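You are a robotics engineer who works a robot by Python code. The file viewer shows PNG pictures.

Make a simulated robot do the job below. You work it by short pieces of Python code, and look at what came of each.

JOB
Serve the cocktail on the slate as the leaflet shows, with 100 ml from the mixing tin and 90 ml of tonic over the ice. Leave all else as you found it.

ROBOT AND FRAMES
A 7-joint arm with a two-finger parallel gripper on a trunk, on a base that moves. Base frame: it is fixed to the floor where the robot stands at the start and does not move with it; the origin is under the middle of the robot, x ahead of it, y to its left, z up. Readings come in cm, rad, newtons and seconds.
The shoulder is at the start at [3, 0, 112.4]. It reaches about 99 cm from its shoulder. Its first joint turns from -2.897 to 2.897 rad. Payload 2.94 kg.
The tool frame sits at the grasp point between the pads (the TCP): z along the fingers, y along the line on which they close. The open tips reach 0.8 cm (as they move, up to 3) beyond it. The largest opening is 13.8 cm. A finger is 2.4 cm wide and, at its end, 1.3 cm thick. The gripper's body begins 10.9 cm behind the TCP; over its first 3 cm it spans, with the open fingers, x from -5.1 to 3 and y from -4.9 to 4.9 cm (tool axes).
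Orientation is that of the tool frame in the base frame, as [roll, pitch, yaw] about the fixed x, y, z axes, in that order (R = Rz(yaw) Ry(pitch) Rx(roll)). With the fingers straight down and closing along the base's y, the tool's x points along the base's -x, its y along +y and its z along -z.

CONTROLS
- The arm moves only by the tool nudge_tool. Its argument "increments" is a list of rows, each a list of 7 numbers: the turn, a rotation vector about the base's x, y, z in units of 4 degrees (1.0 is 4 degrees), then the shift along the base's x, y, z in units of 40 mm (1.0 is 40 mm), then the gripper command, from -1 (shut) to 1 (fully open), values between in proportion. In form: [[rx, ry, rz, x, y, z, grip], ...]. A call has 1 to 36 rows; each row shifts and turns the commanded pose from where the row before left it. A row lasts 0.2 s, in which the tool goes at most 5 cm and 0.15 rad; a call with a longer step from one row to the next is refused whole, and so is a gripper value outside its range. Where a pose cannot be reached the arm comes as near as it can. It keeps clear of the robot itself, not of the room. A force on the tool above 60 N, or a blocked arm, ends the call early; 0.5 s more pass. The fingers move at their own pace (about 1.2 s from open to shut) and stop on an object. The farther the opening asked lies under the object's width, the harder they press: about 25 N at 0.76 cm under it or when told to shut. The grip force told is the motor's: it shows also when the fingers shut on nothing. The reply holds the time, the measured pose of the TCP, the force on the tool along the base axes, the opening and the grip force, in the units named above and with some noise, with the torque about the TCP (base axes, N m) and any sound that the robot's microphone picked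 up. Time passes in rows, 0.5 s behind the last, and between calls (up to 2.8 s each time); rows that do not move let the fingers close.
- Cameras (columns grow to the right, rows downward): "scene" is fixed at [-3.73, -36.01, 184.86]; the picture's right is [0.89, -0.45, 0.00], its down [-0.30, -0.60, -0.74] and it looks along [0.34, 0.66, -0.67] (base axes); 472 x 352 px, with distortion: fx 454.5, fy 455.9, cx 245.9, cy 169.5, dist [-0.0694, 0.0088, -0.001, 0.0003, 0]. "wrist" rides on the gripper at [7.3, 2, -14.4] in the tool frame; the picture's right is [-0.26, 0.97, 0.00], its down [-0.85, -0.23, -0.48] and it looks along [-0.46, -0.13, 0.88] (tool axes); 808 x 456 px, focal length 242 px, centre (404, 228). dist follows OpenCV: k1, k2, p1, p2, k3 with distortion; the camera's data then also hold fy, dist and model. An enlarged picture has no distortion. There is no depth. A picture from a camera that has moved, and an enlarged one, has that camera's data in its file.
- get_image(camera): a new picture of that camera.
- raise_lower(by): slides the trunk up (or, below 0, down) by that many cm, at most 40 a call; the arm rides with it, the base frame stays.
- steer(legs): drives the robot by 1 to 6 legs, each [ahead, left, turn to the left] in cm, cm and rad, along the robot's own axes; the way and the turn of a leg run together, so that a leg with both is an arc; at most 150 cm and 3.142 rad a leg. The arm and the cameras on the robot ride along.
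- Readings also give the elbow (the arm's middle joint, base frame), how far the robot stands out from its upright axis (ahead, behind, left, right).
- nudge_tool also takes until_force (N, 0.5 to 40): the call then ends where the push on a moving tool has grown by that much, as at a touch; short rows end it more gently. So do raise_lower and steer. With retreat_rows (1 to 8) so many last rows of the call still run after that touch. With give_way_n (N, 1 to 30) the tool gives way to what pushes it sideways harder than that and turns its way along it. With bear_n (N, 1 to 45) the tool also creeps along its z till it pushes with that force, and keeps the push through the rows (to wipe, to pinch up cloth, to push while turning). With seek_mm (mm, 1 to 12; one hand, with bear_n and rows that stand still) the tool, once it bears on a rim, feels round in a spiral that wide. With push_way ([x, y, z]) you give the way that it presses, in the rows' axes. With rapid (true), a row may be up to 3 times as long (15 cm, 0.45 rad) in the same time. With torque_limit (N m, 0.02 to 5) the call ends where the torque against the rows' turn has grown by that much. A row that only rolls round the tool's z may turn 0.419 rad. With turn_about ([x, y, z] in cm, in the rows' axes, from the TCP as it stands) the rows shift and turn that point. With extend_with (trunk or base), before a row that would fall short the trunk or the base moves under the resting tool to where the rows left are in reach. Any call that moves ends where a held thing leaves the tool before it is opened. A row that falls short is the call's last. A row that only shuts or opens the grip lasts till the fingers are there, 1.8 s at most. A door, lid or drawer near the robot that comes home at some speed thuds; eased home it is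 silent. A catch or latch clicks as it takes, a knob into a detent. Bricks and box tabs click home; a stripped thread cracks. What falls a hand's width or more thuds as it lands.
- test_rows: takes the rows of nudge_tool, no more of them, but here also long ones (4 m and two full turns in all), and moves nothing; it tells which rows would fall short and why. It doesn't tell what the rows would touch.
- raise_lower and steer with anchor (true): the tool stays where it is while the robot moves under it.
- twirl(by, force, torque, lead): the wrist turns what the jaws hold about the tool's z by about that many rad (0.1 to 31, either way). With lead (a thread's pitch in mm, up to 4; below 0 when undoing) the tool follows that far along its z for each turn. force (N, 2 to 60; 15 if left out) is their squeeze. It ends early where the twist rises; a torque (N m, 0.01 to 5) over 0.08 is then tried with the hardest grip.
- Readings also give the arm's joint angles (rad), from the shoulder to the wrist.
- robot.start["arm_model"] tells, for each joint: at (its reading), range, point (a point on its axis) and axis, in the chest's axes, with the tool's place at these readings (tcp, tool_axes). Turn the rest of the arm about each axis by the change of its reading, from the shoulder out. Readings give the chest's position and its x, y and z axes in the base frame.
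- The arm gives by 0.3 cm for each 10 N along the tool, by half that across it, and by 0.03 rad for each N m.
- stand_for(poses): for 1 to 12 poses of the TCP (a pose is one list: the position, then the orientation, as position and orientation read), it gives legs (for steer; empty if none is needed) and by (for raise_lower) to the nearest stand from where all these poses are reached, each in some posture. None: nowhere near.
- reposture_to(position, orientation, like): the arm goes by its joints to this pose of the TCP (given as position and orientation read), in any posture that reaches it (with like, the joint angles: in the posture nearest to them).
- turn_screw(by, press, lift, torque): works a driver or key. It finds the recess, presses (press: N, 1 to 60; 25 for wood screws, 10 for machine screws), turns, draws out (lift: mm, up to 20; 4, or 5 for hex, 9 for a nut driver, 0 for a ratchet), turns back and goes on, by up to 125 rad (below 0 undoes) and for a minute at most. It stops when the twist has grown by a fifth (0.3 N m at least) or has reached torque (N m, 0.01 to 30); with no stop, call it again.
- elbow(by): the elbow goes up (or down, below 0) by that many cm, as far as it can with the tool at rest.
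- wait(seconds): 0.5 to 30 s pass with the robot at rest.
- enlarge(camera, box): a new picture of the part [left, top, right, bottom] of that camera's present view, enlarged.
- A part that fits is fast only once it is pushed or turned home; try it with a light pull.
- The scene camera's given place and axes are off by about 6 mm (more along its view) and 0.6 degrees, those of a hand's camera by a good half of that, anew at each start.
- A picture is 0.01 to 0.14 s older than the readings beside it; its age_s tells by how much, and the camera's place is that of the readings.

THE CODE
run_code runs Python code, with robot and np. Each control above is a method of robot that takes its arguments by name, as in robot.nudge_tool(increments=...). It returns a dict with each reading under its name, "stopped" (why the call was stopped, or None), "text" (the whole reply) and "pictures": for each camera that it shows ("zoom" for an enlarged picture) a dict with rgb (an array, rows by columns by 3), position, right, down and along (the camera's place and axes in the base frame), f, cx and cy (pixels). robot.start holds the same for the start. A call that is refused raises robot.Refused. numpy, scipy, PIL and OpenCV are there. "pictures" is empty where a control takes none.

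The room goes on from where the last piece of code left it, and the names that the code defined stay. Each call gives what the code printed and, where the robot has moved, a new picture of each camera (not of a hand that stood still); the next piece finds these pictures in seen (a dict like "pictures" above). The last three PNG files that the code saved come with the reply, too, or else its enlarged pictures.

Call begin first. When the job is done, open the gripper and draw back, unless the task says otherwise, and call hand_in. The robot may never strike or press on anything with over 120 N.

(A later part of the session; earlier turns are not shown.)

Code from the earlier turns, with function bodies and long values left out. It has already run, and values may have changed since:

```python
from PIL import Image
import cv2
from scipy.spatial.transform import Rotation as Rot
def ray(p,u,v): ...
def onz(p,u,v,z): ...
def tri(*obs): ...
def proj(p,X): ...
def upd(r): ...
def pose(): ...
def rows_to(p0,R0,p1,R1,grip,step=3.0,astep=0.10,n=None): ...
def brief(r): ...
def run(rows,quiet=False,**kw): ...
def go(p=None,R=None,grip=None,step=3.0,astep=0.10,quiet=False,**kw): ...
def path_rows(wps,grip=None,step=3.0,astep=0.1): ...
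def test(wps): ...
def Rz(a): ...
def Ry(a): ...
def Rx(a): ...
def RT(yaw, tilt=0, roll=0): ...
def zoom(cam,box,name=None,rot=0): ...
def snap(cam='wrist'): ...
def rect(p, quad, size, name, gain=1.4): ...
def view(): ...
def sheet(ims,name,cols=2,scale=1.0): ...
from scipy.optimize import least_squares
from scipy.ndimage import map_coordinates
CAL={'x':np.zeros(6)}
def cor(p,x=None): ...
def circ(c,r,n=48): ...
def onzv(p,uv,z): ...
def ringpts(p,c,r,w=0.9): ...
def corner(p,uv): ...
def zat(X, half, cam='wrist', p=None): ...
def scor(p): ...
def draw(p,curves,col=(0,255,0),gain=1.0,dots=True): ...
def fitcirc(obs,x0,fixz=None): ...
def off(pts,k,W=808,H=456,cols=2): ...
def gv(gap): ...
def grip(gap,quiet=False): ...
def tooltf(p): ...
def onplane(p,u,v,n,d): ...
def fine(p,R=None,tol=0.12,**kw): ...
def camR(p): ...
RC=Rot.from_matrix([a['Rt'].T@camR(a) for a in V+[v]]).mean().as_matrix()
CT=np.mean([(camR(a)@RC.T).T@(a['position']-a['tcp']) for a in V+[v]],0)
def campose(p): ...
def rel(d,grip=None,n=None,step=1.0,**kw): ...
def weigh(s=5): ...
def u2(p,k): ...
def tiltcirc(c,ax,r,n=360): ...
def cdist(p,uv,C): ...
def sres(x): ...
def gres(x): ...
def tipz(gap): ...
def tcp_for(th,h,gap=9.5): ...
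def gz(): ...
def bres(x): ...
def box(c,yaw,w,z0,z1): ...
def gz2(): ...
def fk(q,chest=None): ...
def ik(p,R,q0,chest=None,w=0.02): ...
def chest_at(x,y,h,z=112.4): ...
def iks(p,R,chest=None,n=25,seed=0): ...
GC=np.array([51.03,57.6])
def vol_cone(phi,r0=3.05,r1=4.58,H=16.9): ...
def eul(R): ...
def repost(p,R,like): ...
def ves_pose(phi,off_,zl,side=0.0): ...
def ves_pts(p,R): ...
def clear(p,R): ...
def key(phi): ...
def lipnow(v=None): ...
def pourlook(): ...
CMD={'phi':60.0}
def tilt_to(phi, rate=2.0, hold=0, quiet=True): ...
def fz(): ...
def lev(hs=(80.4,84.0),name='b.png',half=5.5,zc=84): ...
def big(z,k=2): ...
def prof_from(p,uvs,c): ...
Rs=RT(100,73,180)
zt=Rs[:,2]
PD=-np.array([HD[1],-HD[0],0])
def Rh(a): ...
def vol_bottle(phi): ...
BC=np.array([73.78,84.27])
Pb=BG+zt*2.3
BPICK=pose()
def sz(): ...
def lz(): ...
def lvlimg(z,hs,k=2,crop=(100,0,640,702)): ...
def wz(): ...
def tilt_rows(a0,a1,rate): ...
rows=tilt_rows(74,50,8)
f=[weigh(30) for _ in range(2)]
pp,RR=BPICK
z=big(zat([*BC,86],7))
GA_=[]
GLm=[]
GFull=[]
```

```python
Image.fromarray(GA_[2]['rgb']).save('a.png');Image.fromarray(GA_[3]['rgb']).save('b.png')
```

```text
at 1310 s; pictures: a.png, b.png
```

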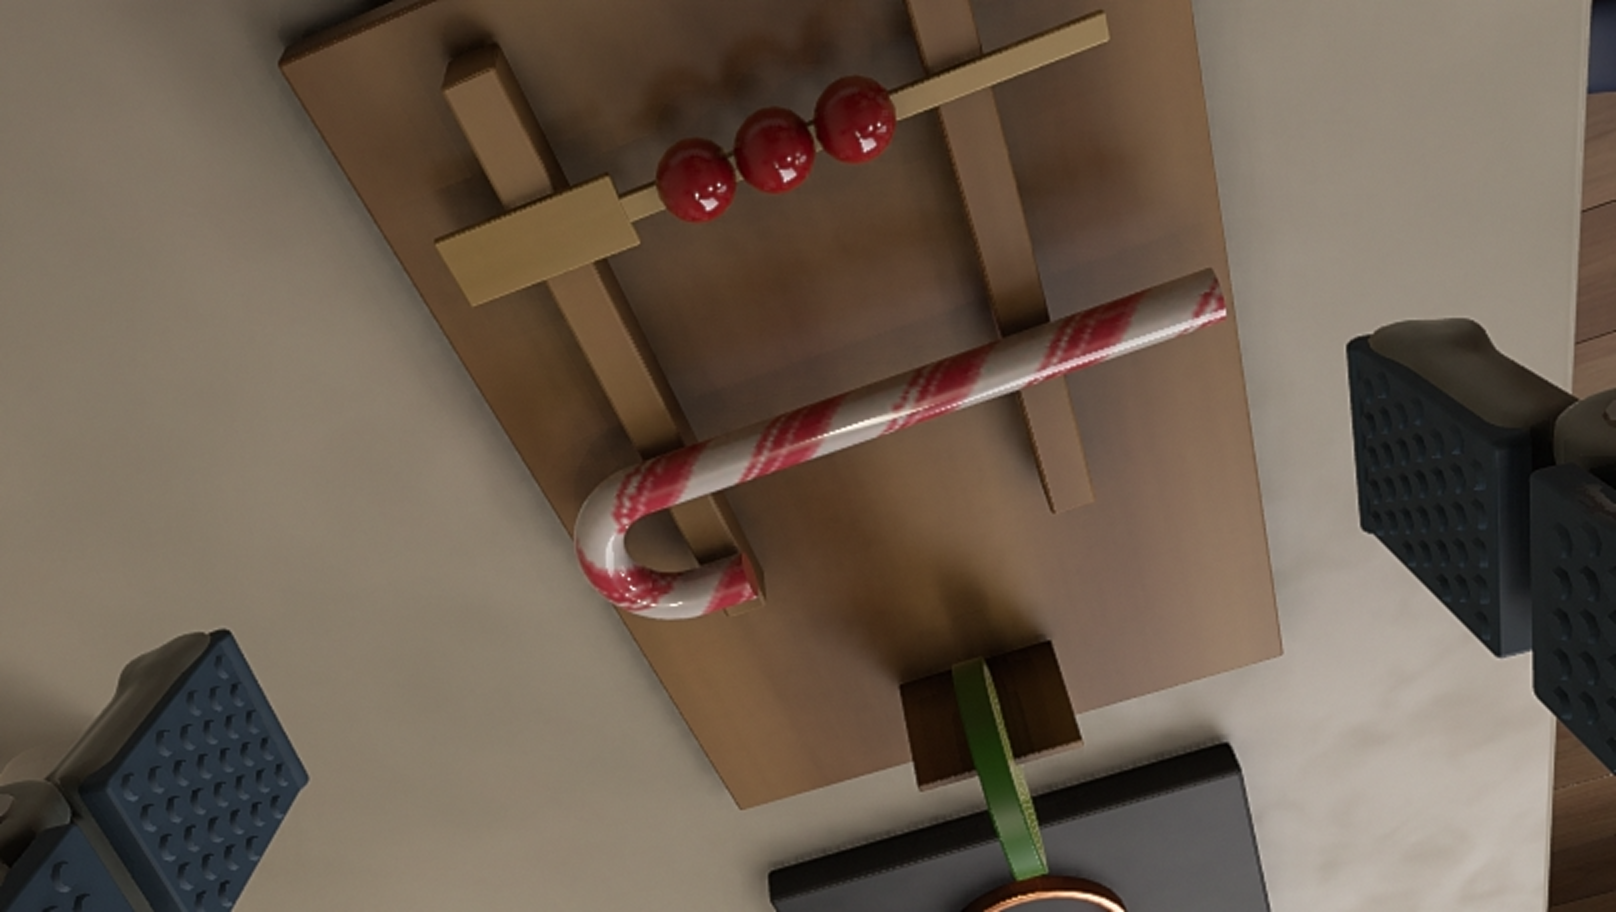

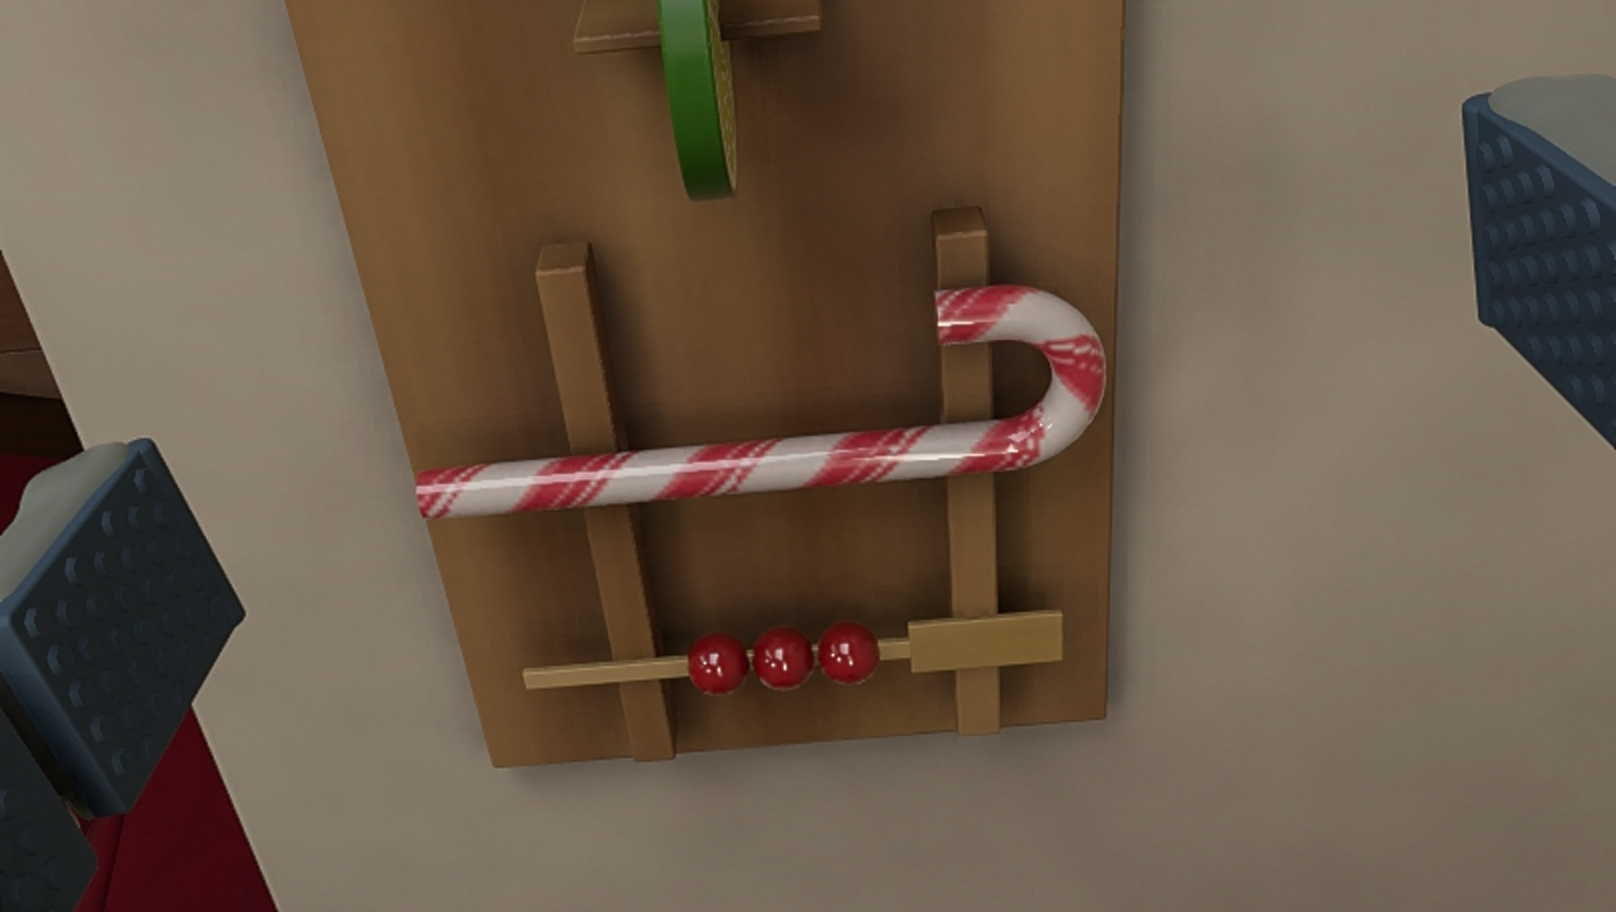

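```python
def T4(name,*uv):
    X,e=tri(*[(GA_[i],*a) for i,a in enumerate(uv) if a is not None]);print(name,X,e);return X
b1=T4('berry near',(504,393),(479,415),(855,119),(718,663))
b2=T4('berry mid',(537,470),(517,465),(774,150),(783,658))
b3=T4('berry far',(567,542),(551,510),(696,180),(848,652))
ptip=T4('pick tip',(397,139),(345,240),(1107,27),(525,680))
pa=T4('paddle far R',(630,762),(619,641),(435,242),(1062,659))
pb=T4('paddle far L',(685,748),(674,629),(472,307),(1061,611))
pc=T4('paddle near R',(566,616),(554,557),(610,176),(913,672))
pd=T4('paddle near L',(626,601),(612,542),(640,243),(909,622))
ce=T4('cane end',None,(624,117),(1220,293),(421,495))
ch=T4('hook end',(990,550),(975,495),(752,576),(938,319))
T4('rail near L front top',(951,105),(950,174),(1094,502),(538,273))
T4('rail far L back top',(1065,575),(1044,490),(729,615),(987,231))
T4('board far R',(543,825),(524,652),(281,68),(1106,717))
T4('board far L',(1438,593),(1395,447),(742,809),None)
f1=T4('fin top near',(1263,118),(1283,268),(1082,742),(577,45))
f2=T4('fin top far',(1298,372),None,(920,789),(820,22))
# cane centre line on its plane
zc=(ce[2]+ch[2])/2
for i,P in [(3,[(421,495),(700,474),(980,446),(1050,425),(1078,372),(1055,325),(1000,312),(938,319)]),(0,[(665,20),(760,300),(858,620),(890,675),(940,693),(990,660),(1002,610),(990,550)])]:
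    print(onzv(GA_[i],P,zc)[:,:2].ravel())
print('cane dia',np.linalg.norm(np.diff(onzv(GA_[3],[(700,447),(702,500)],zc),axis=0)),'berry dia',np.linalg.norm(np.diff(onzv(GA_[2],[(735,160),(813,140)],b2[2]),axis=0)))
# lime
fr_=[(1148,165),(1180,90),(1300,42),(1400,62),(1461,140),(1420,212),(1290,262),(1190,235)]
def lres(x):
    n=np.array([-np.sin(np.radians(x[3])),np.cos(np.radians(x[3])),0]);c=x[:3];o=[]
    def C(s):
        a=np.linspace(0,2*np.pi,180,endpoint=False);e1=np.array([n[1],-n[0],0]);return c+s*n*x[5]/2+x[4]*(np.cos(a)[:,None]*e1+np.sin(a)[:,None]*np.array([0,0,1.]))
    o+=list(cdist(GLm[1],off([(1141,165),(1175,93),(1320,42),(1400,62),(1461,140),(1420,215),(1290,264)],1),C(-1)))
    o+=list(cdist(GLm[1],off([(1290,296),(1190,268),(1400,258)],1),C(1)))
    o+=list(cdist(GLm[0],[(336,161),(500,112),(661,65)],C(-1)))+list(cdist(GLm[0],[(345,209),(510,163),(665,116)],C(1)))
    o+=list(cdist(GLm[3],off([(1113,480),(1122,620),(1147,752)],3),C(-1)))+list(cdist(GLm[3],off([(1175,540),(1191,700),(1189,749)],3),C(1)))
    o+=list(cdist(GLm[2],off([(429,595),(460,740),(497,824)],2),C(1)))+list(cdist(GLm[2],off([(463,586),(505,700),(531,815)],2),C(-1)))
    return np.array(o)
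s=least_squares(lres,[75.5,62,82.3,11,2.5,0.7],loss='soft_l1',f_scale=2);print('lime',s.x,s.fun.round(0));LIME=s.x
```

```text
berry near [89.14 61.88 80.18] [0.06 0.11 0.2  0.08]
berry mid [88.88 63.31 80.19] [0.07 0.12 0.2  0.07]
berry far [88.63 64.73 80.18] [0.06 0.12 0.19 0.07]
pick tip [89.86 57.62 80.23] [0.07 0.09 0.2  0.08]
paddle far R [88.47 69.5  80.21] [0.09 0.1  0.2  0.08]
paddle far L [87.12 69.26 80.22] [0.08 0.11 0.18 0.06]
paddle near R [89.03 66.19 80.24] [0.07 0.1  0.22 0.11]
paddle near L [87.69 65.98 80.18] [0.08 0.11 0.2  0.07]
cane end [84.71 55.64 80.64] [0.14 0.2  0.1 ]
hook end [79.83 65.48 80.6 ] [0.12 0.06 0.23 0.11]
rail near L front top [79.75 57.89 80.02] [0.05 0.05 0.17 0.1 ]
rail far L back top [78.28 66.25 79.99] [0.08 0.09 0.2  0.11]
board far R [91.43 71.32 78.83] [0.04 0.09 0.19 0.1 ]
board far L [69.98 67.45 78.89] [0.12 0.11 0.19]
fin top near [74.47 58.78 82.24] [0.06 0.11 0.21 0.09]
fin top far [73.77 62.61 82.16] [0.07 0.16 0.1 ]
[84.63 55.71 83.73 61.28 82.67 66.81 82.07 68.12 80.82 68.45 79.82 67.82 79.62 66.73 79.85 65.58]
[84.46 56.42 83.62 60.71 82.66 66.73 82.15 67.94 81.11 68.41 79.95 67.79 79.59 66.76 79.73 65.54]
cane dia 1.2948310081368917 berry dia 1.3749379352756435
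lime [74.15 60.74 82.35  9.99  2.57  0.72] [  0.   1.   3.   5.   0.   2.   1.  -2.  -1.   4.   1.  -2.   5.  -0.  -1.  -4.  -4.  -3.  -2.   1.   3.   0. -10.   7.  -6. -11. -12.  -8.]
at 1310 s; pictures: none, as the robot has not moved
```

```python
UA=10.6;U=np.array([np.cos(np.radians(UA)),np.sin(np.radians(UA)),0]);Vv=np.array([-U[1],U[0],0])
LC=np.array([74.13,60.72,82.35]);Rl=RT(10.3,0)
def limec(c,ang,R=2.57,th=0.72):
    n=np.array([-np.sin(np.radians(ang)),np.cos(np.radians(ang)),0]);a=np.linspace(0,2*np.pi,60);e1=np.array([n[1],-n[0],0])
    return [c+s*n*th/2+R*(np.cos(a)[:,None]*e1+np.sin(a)[:,None]*np.array([0,0,1.])) for s in(-1,1)]
go(LC+[0,0,9],Rl,grip=gv(2.6),step=2,quiet=True)
r=fine(LC+[0,0,5.8],Rl,step=0.7)
v=view();print(campose(v)[0]);z=big(zat(LC+[0,0,1],3.5))
Image.fromarray(draw(z,limec(LC,10.2)+[np.linspace(f1,f2,20)],gain=1.3)).save('a.png')
```

```text
t 1312.0 p [74.28, 60.81, 88.06] z [-0.    0.01 -1.  ] y [-0.18  0.98  0.01] F [0.2, -0.3, -0.2] T [-0.03, 0.0, -0.02] gap 2.57 0.0 q [0.166, 0.812, -0.272, 1.473, 0.257, 0.887, 1.018]  
[74.12 61.03 88.04]
at 1313 s; pictures: scene, wrist, a.png
```

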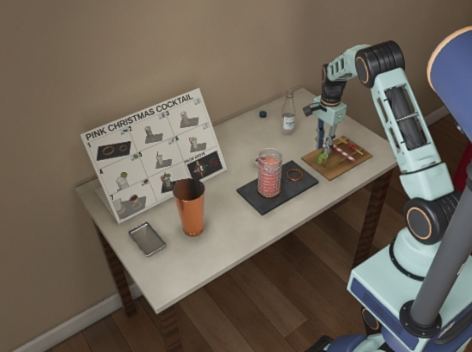

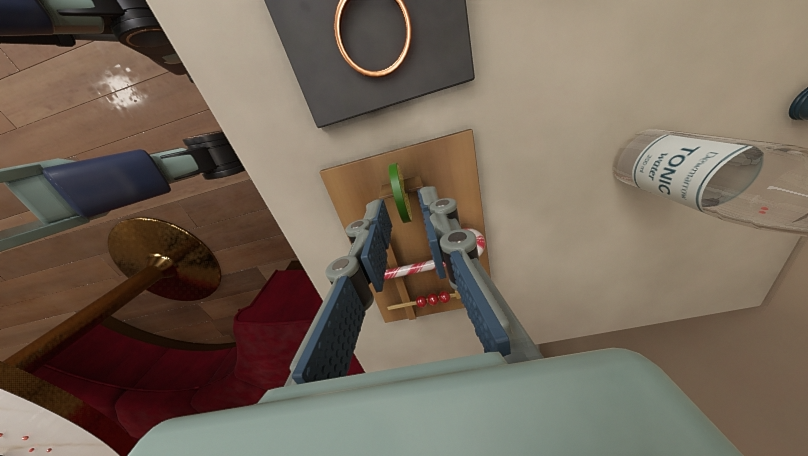

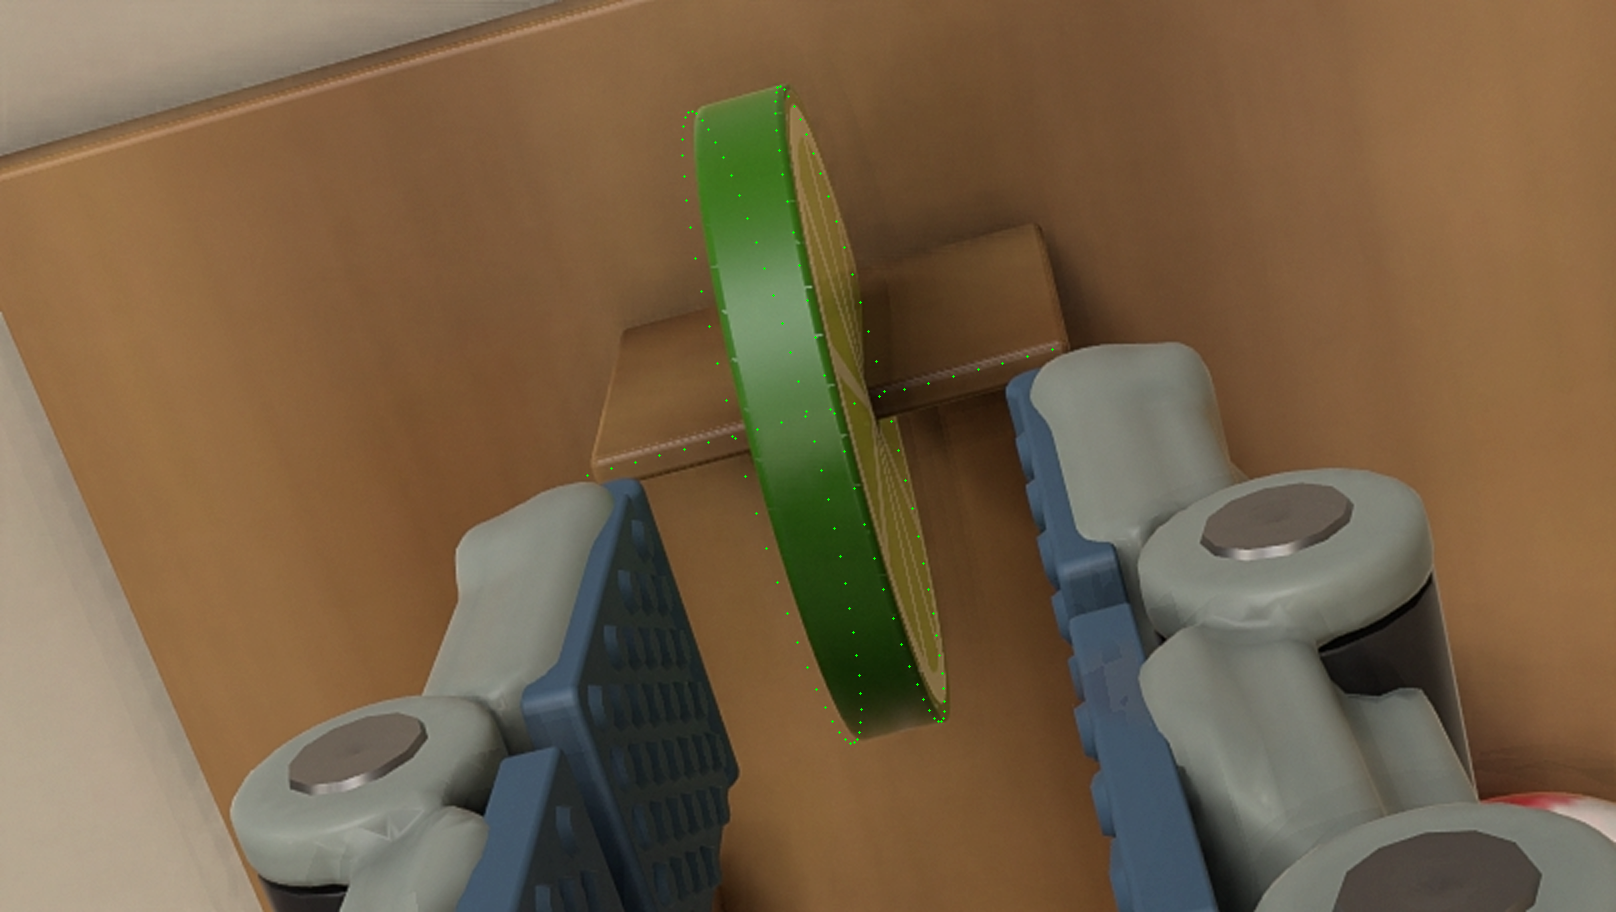

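```python
def ctool(p):
    # corrected camera in the tool frame, from the camera's own pose (p already corrected)
    x=CAL['x'];M2=camR(p);M=M2@Rot.from_rotvec(x[:3]).as_matrix().T;pos=p['position']-M@x[3:6]
    R=M@RC.T;t=pos-R@CT;o=dict(p);o['position']=R.T@(p['position']-t)
    for k in ('right','down','along'):o[k]=R.T@p[k]
    return o
zt_=ctool(z)
for n,uv in dict(Ltip=(638,481),Ltipfar=(738,772),Rtip=(1008,385)).items():print(n,onplane(zt_,*uv,[0,0,1],2.85))
for n,uv in dict(a=(740,372),b=(826,350)).items():print('lime top',onplane(zt_,*uv,[0,0,1],88.04-84.8))
rel(-0.2*Vv+[0,0,0],n=1,quiet=True)
r=rel([0,0,-2.35],step=0.4,until_force=3)
v=view();LG0=zat(LC+[0,0,0.5],3.5);print(campose(v)[0])
r=run([[0,0,0,0,0,0,gv(g)] for g in (1.8,1.3,0.8,0.3,0.3,0.3,0.3)])
weigh(1.5);LG1=zat(LC+[0,0,0.5],3.5);LPICK=campose(snap())
sheet([LG0,LG1],'a.png')
Image.fromarray(big(zat(LC,5,'scene'))['rgb']).save('b.png')
```

```text
Ltip [ 0.95 -1.35  2.85]
Ltipfar [-1.42 -1.34  2.85]
Rtip [0.93 1.29 2.85]
lime top [ 1.39 -0.5   3.24]
lime top [1.38 0.12 3.24]
t 1314.7 p [74.17, 60.69, 85.7] z [-0.    0.01 -1.  ] y [-0.18  0.98  0.01] F [-0.1, -0.1, -1.0] T [-0.04, 0.0, 0.0] gap 2.57 0.1 q [0.173, 0.846, -0.264, 1.487, 0.267, 0.84, 1.007]  
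[74.17 60.81 85.7 ]
t 1318.2 p [74.17, 60.7, 85.72] z [-0.    0.01 -1.  ] y [-0.18  0.98  0.01] F [-0.2, 0.2, 0.1] T [0.0, -0.01, 0.03] gap 0.73 11.3 q [0.173, 0.845, -0.264, 1.487, 0.267, 0.838, 1.007]  
mean force [0.18, -0.18, -0.19] T [-0.03, 0.01, -0.02] t 1319.7
at 1320 s; pictures: scene, wrist, a.png, b.png
```

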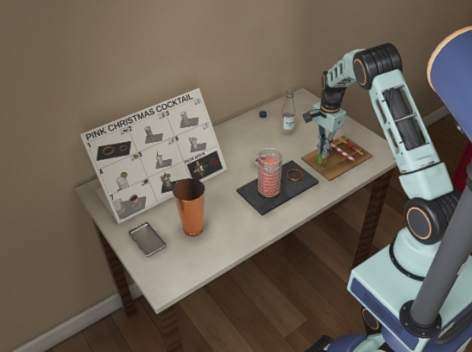

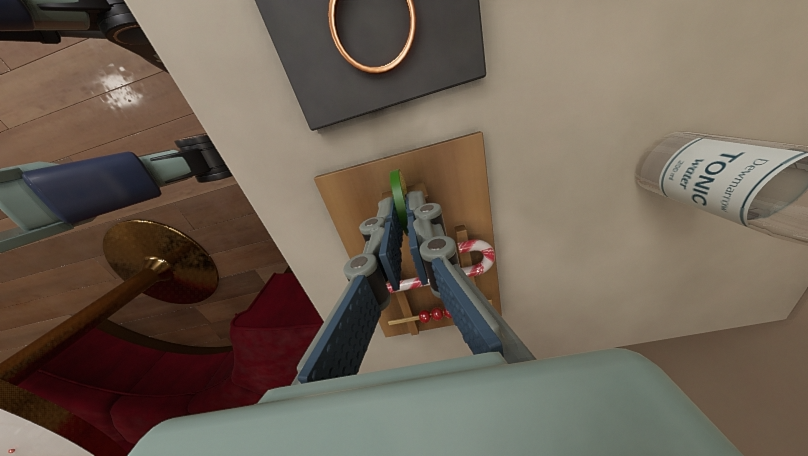

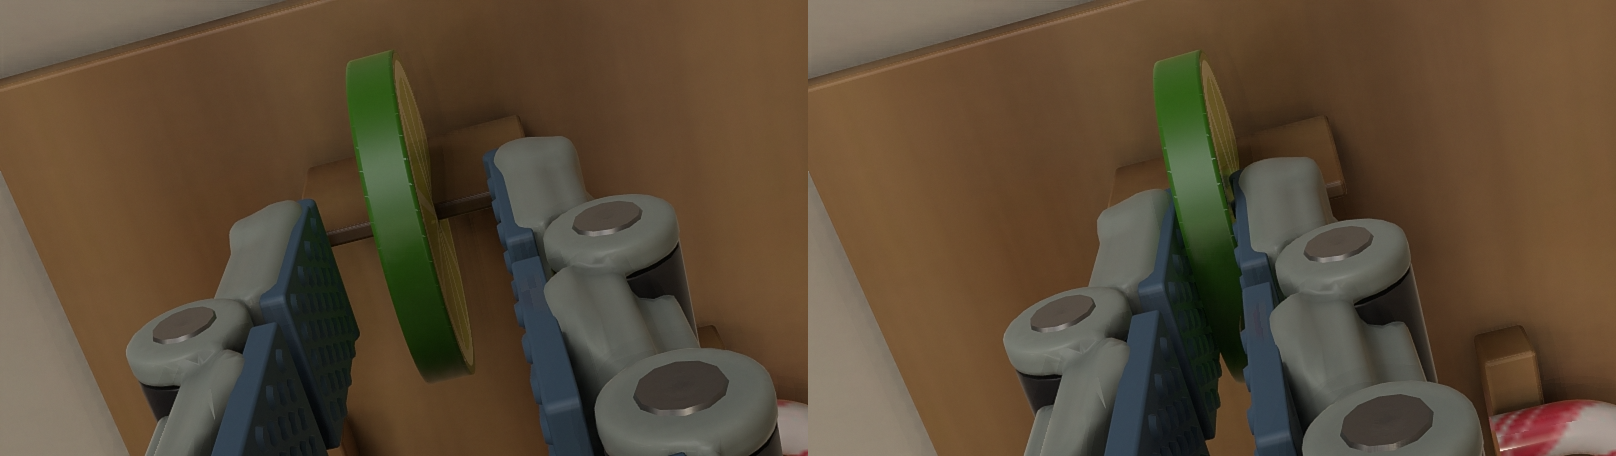

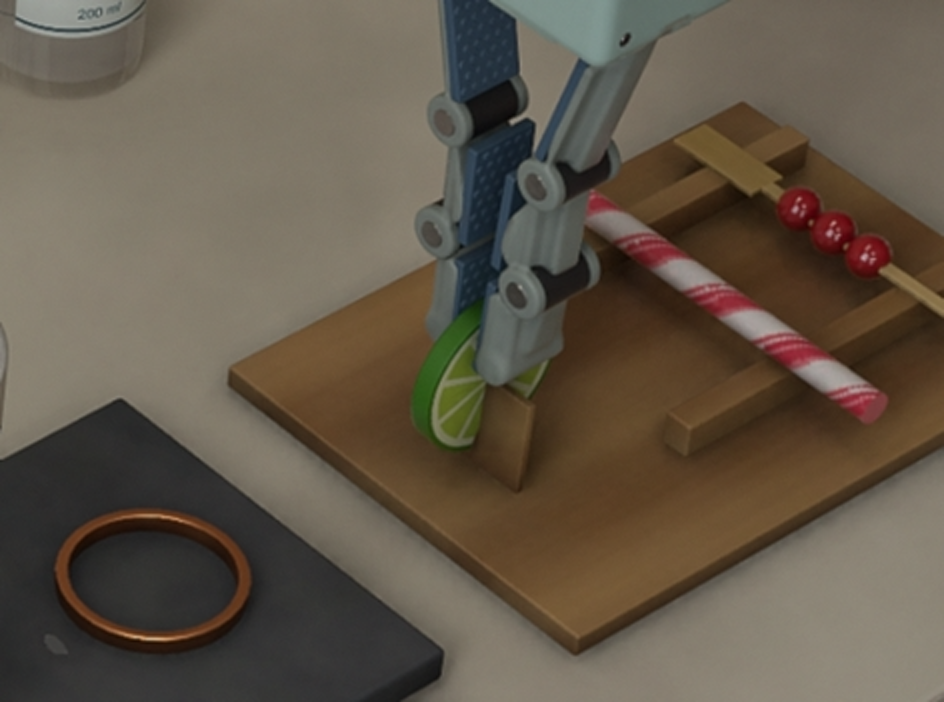

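```python
tl=ctool(LG0)
FINZ=85.7-82.2
print('fin in tool',[onplane(tl,*uv,[0,0,1],FINZ) for uv in [(465,204),(350,235),(465,196),(465,213)]])
r=rel([0,0,3.5],step=0.25,until_force=3)
weigh(1)
Image.fromarray(big(zat(pose()[0]-[0,0,4],4,'scene'))['rgb']).save('b.png')
```

```text
fin in tool [array([0.01, 0.79, 3.5 ]), array([-0.01, -1.1 ,  3.5 ]), array([0.14, 0.83, 3.5 ]), array([-0.14,  0.76,  3.5 ])]
t 1322.9 p [74.27, 60.53, 89.36] z [-0.    0.01 -1.  ] y [-0.18  0.98  0.01] F [0.2, -0.2, 0.1] T [0.01, -0.03, 0.0] gap 0.73 11.2 q [0.162, 0.785, -0.278, 1.484, 0.251, 0.902, 1.019]  
mean force [-0.05, -0.02, 0.24] T [0.0, -0.01, 0.02] t 1323.9
at 1324 s; pictures: scene, wrist, b.png
```

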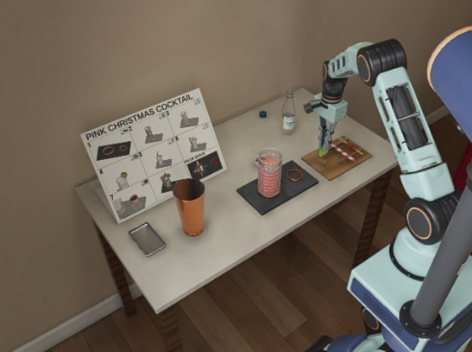

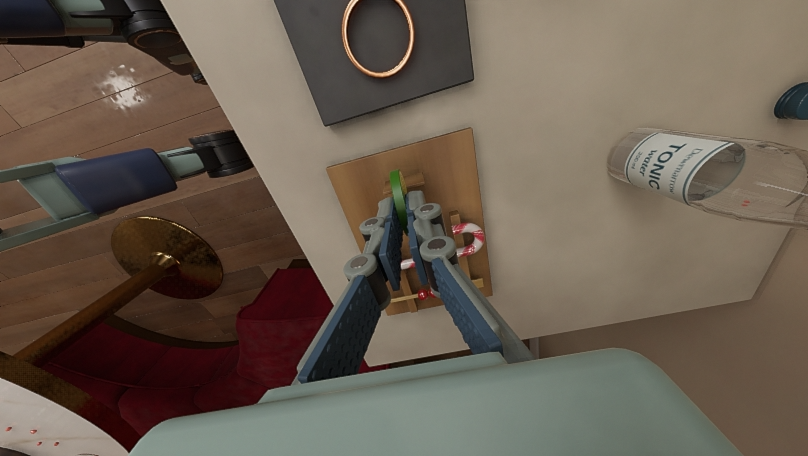

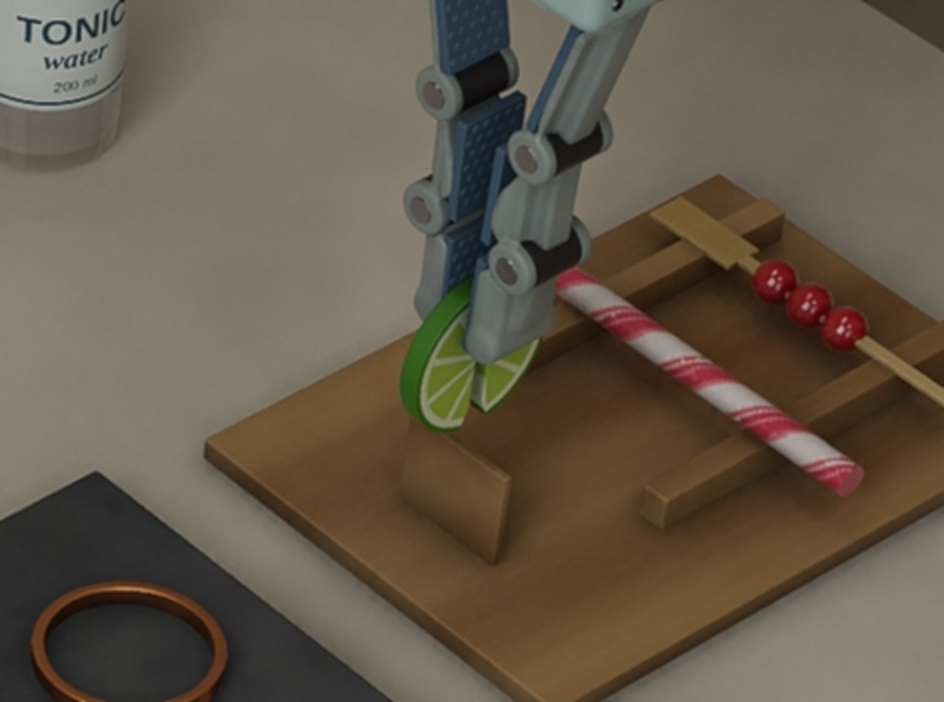

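```python
Rl=RT(UA,0)
LP=np.r_[GC,0]+3.72*U
run(path_rows([([72,60.3,102],Rl),(LP+[0,0,102],Rl)],step=1.6),quiet=True)
r=fine(LP+[0,0,100.6],Rl,step=0.4)
v=view();print(campose(v)[0],LP)
z=big(zat([*(GC+1.5*U[:2]),94.2],4.6));LZ=z
Image.fromarray(draw(z,[circ([*GC,94.2],3.88,90),circ([*GC,94.2],3.55,90)],gain=1.2)).save('a.png')
Image.fromarray(big(zat(LP+[0,0,95.5],4,'scene'))['rgb']).save('b.png')
```

```text
t 1329.5 p [54.51, 58.21, 100.61] z [-0.01 -0.   -1.  ] y [-0.18  0.98 -0.  ] F [-0.6, -0.4, -0.7] T [0.02, -0.05, 0.02] gap 0.73 11.3 q [-0.206, 0.565, -0.284, 1.51, 0.175, 1.093, 1.429]  
[ 54.38  58.34 100.54] [54.69 58.28  0.  ]
at 1330 s; pictures: scene, wrist, a.png, b.png
```

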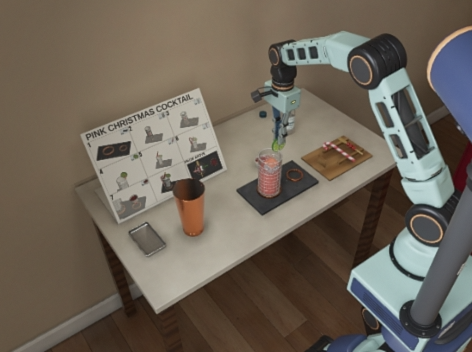

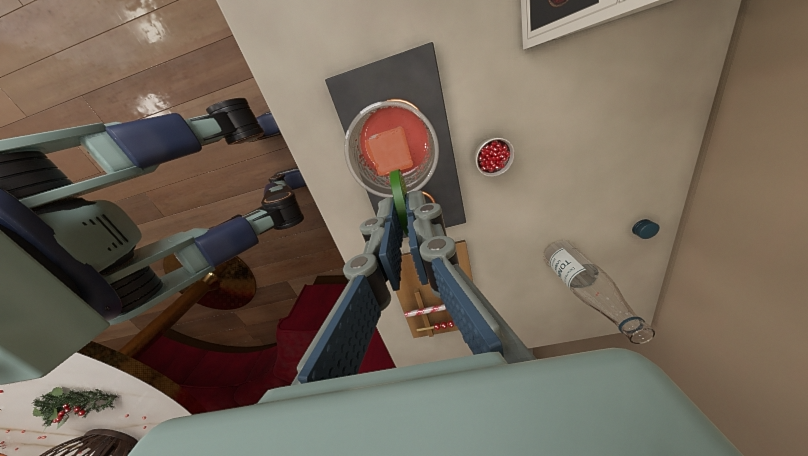

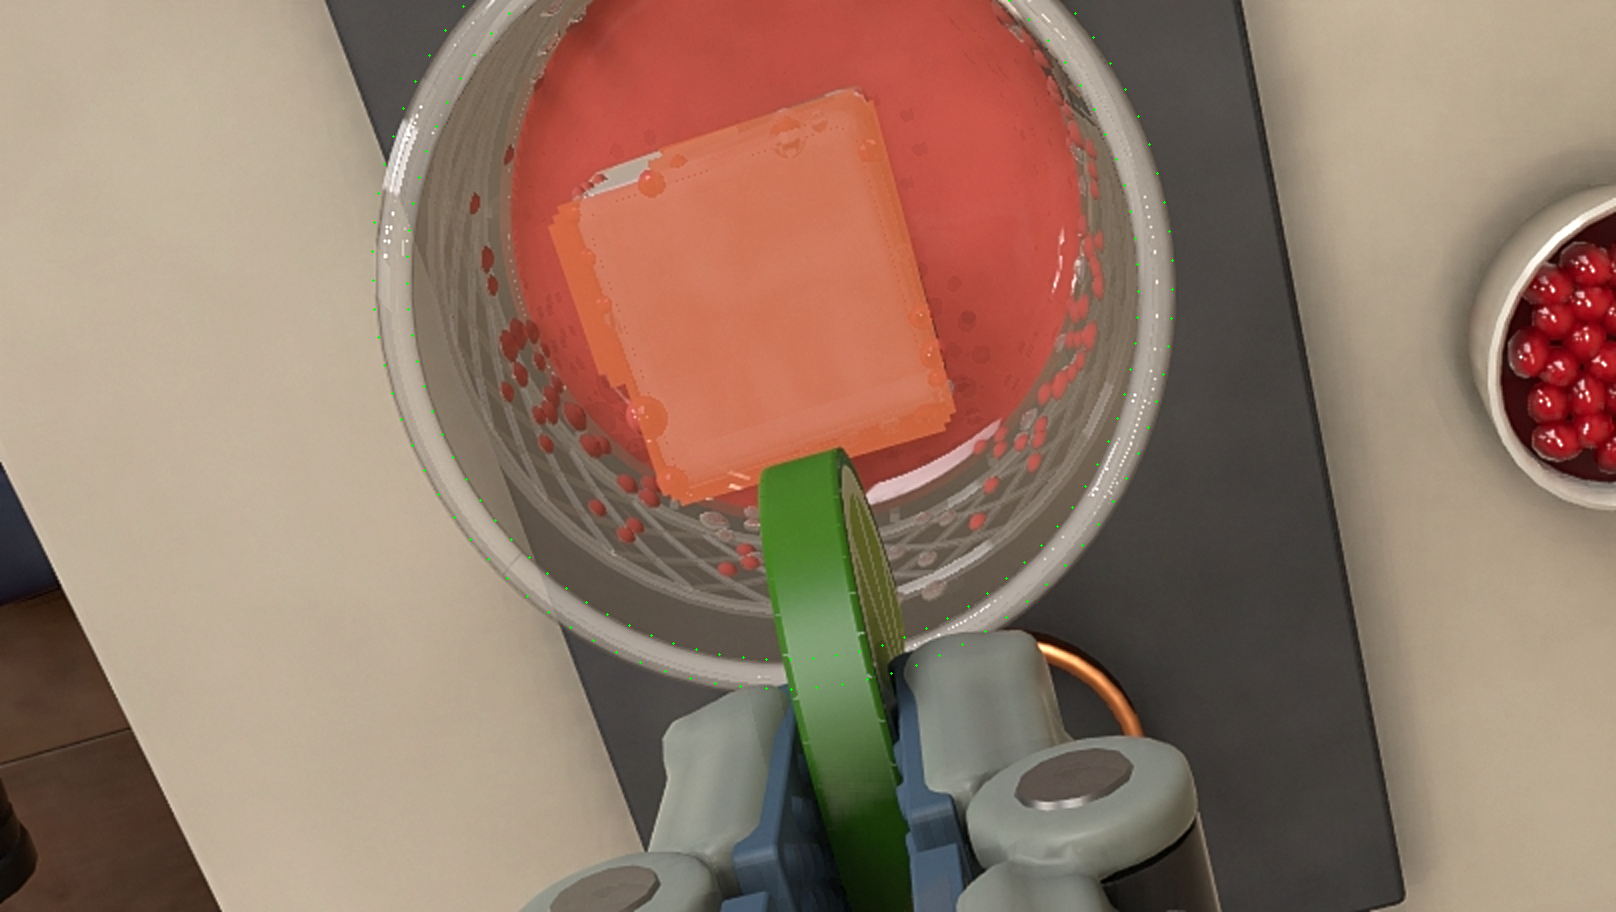

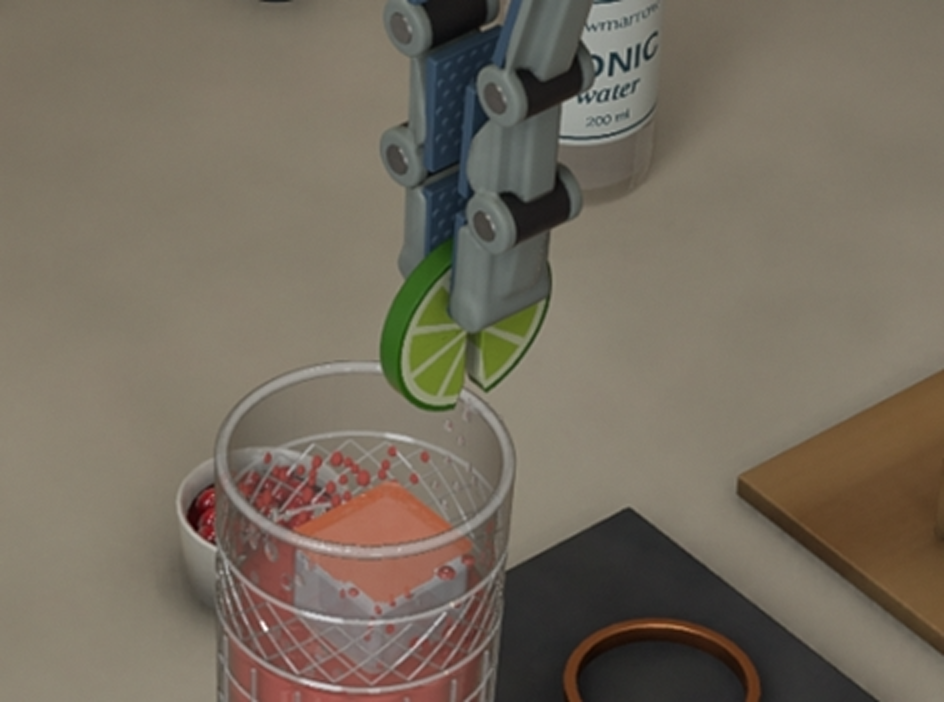

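```python
def rimfit(z,z0=94.15,r=3.71,c0=None):
    # fit the bright rim band in an enlarged picture
    im=cv2.GaussianBlur(z['rgb'].astype(np.float32),(0,0),1.0);g=im.min(2)
    if c0 is None:c0=GC
    a=np.linspace(0,2*np.pi,240,endpoint=False)
    def score(c):
        def samp(rr):
            uv=proj(z,np.c_[c[0]+rr*np.cos(a),c[1]+rr*np.sin(a),np.full(240,z0)])
            ok=(uv[:,0]>1)&(uv[:,0]<g.shape[1]-2)&(uv[:,1]>1)&(uv[:,1]<g.shape[0]-2)
            return map_coordinates(g,[uv[:,1],uv[:,0]],order=1),ok
        s=0
        for e in(r-0.16,r+0.17):
            p,o1=samp(e-0.035);q,o2=samp(e+0.035);s+=np.sum(np.minimum(np.abs(p-q),20)*(o1&o2))
        return s
    best=max(((score([c0[0]+dx,c0[1]+dy]),dx,dy) for dx in np.arange(-0.5,0.51,0.04) for dy in np.arange(-0.5,0.51,0.04)))
    return np.array([c0[0]+best[1],c0[1]+best[2]])
def rim_in_tool(X,half=5):
    v=snap();z=zat(X,half,p=v);c=rimfit(z);t,R=campose(v)
    return c,t,R,z
print(rimfit(zat([*GC,94.2],5)))
rel(0.31*U-0.1*Vv+[0,0,-0.15],n=2,quiet=True)
upd(robot.wait(seconds=0.5))
c,t,R,z=rim_in_tool([*GC,94.2]);slit=t+R@np.array([0,0,5.8]);d=slit-np.r_[c,94.25];print('rim',c,'slit mouth rel centre u,v,z',d@U,d@Vv,d[2])
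Image.fromarray(draw(z,[circ([*c,94.15],3.88,90),circ([*c,94.15],3.55,90)],gain=1.2)).save('a.png')
Image.fromarray(big(zat(LP+[0,0,95.5],4,'scene'))['rgb']).save('b.png')
```

```text
[51.09 57.58]
rim [51.09 57.5 ] slit mouth rel centre u,v,z 3.5323431928618483 0.11034568751964557 0.3925862137495102
at 1331 s; pictures: scene, wrist, a.png, b.png
```

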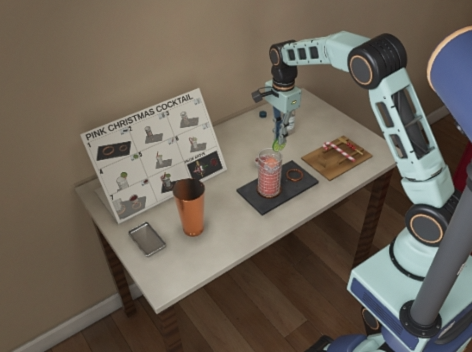

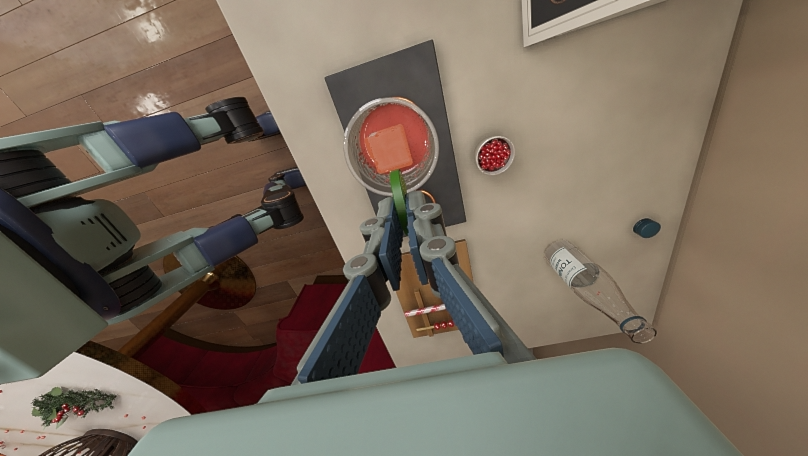

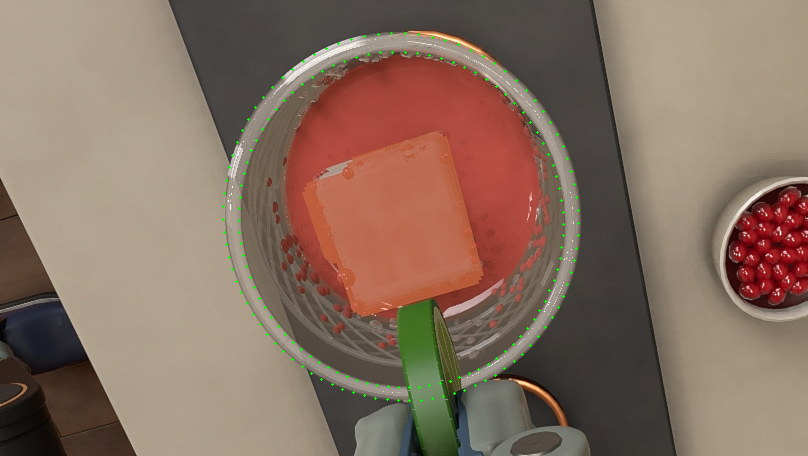

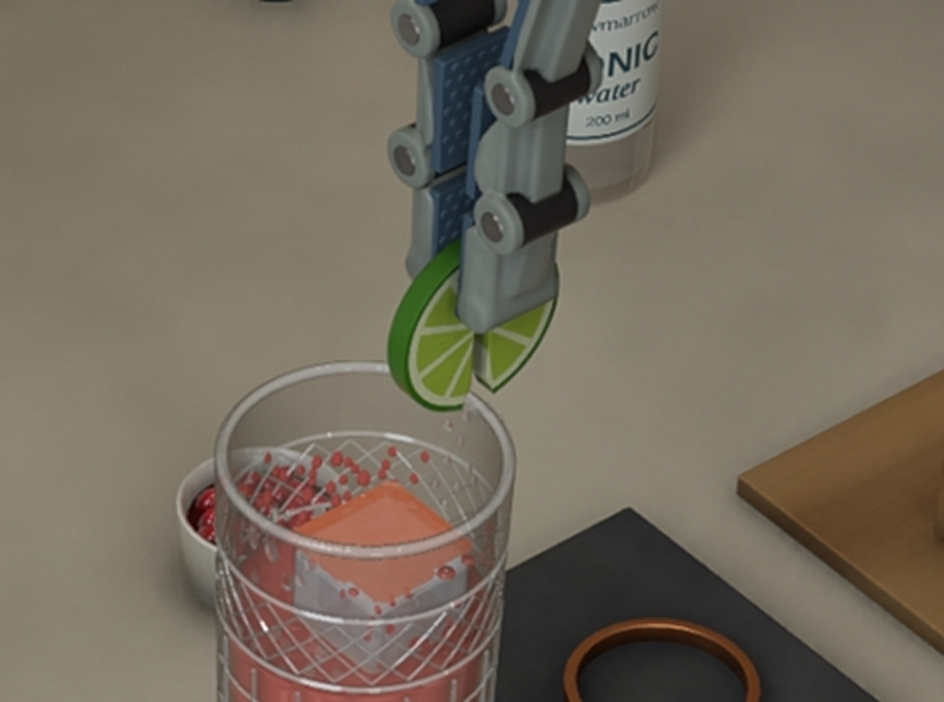

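```python
rel(0.12*U-0.08*Vv,n=1,quiet=True)
r=rel([0,0,-1.6],step=0.12,until_force=2.5)
weigh(1)
c,t,R,z=rim_in_tool([*GC,94.2]);slit=t+R@np.array([0,0,3.5]);d=slit-np.r_[c,94.25];print('rim',c,'slit apex rel centre u,v,z',d@U,d@Vv,d[2])
Image.fromarray(big(zat(LP+[0,0,95],4,'scene'))['rgb']).save('b.png')
```

```text
t 1334.7 p [54.86, 57.91, 98.94] z [-0. -0. -1.] y [-0.18  0.98 -0.  ] F [0.2, -0.4, -0.1] T [0.01, -0.02, -0.04] gap 0.73 11.2 q [-0.201, 0.578, -0.281, 1.539, 0.18, 1.052, 1.417]  
mean force [0.34, 0.09, -0.09] T [-0.01, -0.01, -0.01] t 1335.7
rim [51.13 57.58] slit apex rel centre u,v,z 3.6225322794122112 -0.13573479185109327 1.4376543971919773
at 1336 s; pictures: scene, wrist, b.png
```

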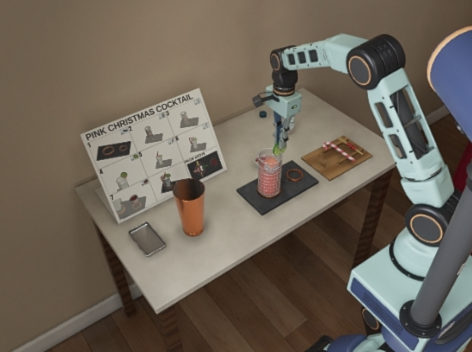

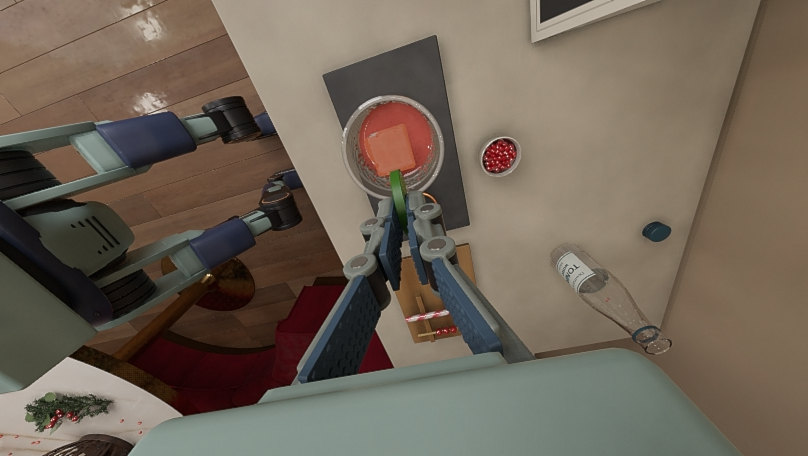

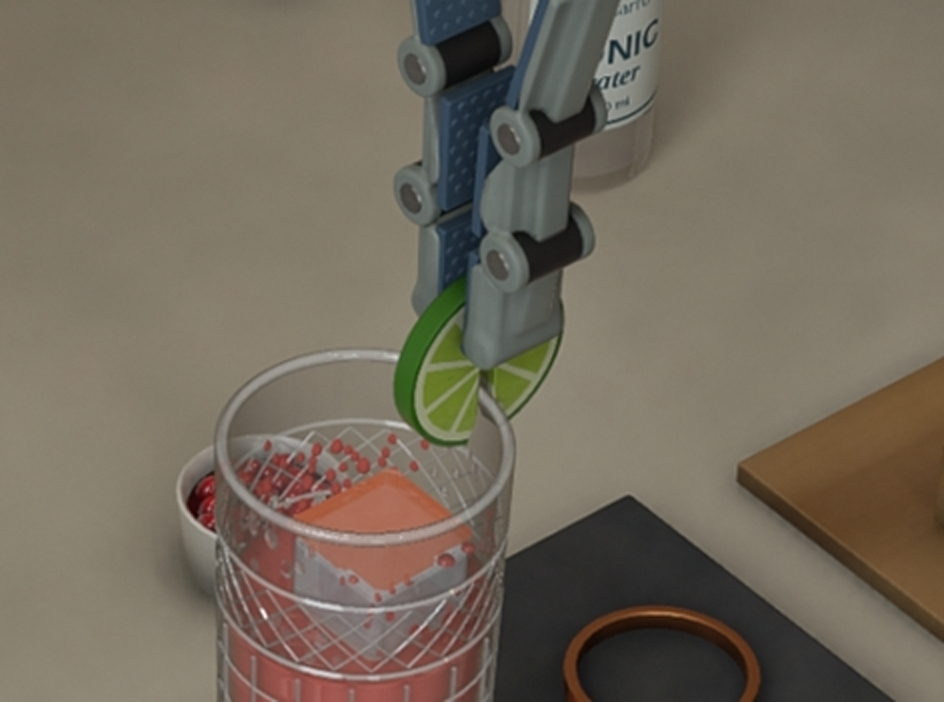

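```python
r=rel(0.05*U+0.08*Vv+[0,0,-1.7],step=0.1,until_force=3)
weigh(1.5)
c,t,R,z=rim_in_tool([*GC,94.2]);slit=t+R@np.array([0,0,3.5]);d=slit-np.r_[c,94.25];print('rim',c,'slit apex rel centre u,v,z',d@U,d@Vv,d[2])
Image.fromarray(big(zat(LP+[0,0,95],4,'scene'))['rgb']).save('b.png')
```

```text
t 1339.5 p [54.86, 57.97, 97.78] z [-0. -0. -1.] y [-0.18  0.98 -0.  ] F [-0.1, 0.3, 0.8] T [-0.02, 0.01, -0.02] gap 0.73 11.2 q [-0.199, 0.593, -0.279, 1.552, 0.185, 1.023, 1.414] STOP stopped in row 17: the force on the tool changed by as much as was asked; the commanded pose now lies on the row's line, as far along as the tool got
mean force [-0.05, -0.06, 0.19] T [0.0, 0.0, -0.01] t 1341.2
rim [51.17 57.58] slit apex rel centre u,v,z 3.6282277374170677 -0.09425042529643535 -0.030261562877484494
at 1341 s; pictures: scene, wrist, b.png
```

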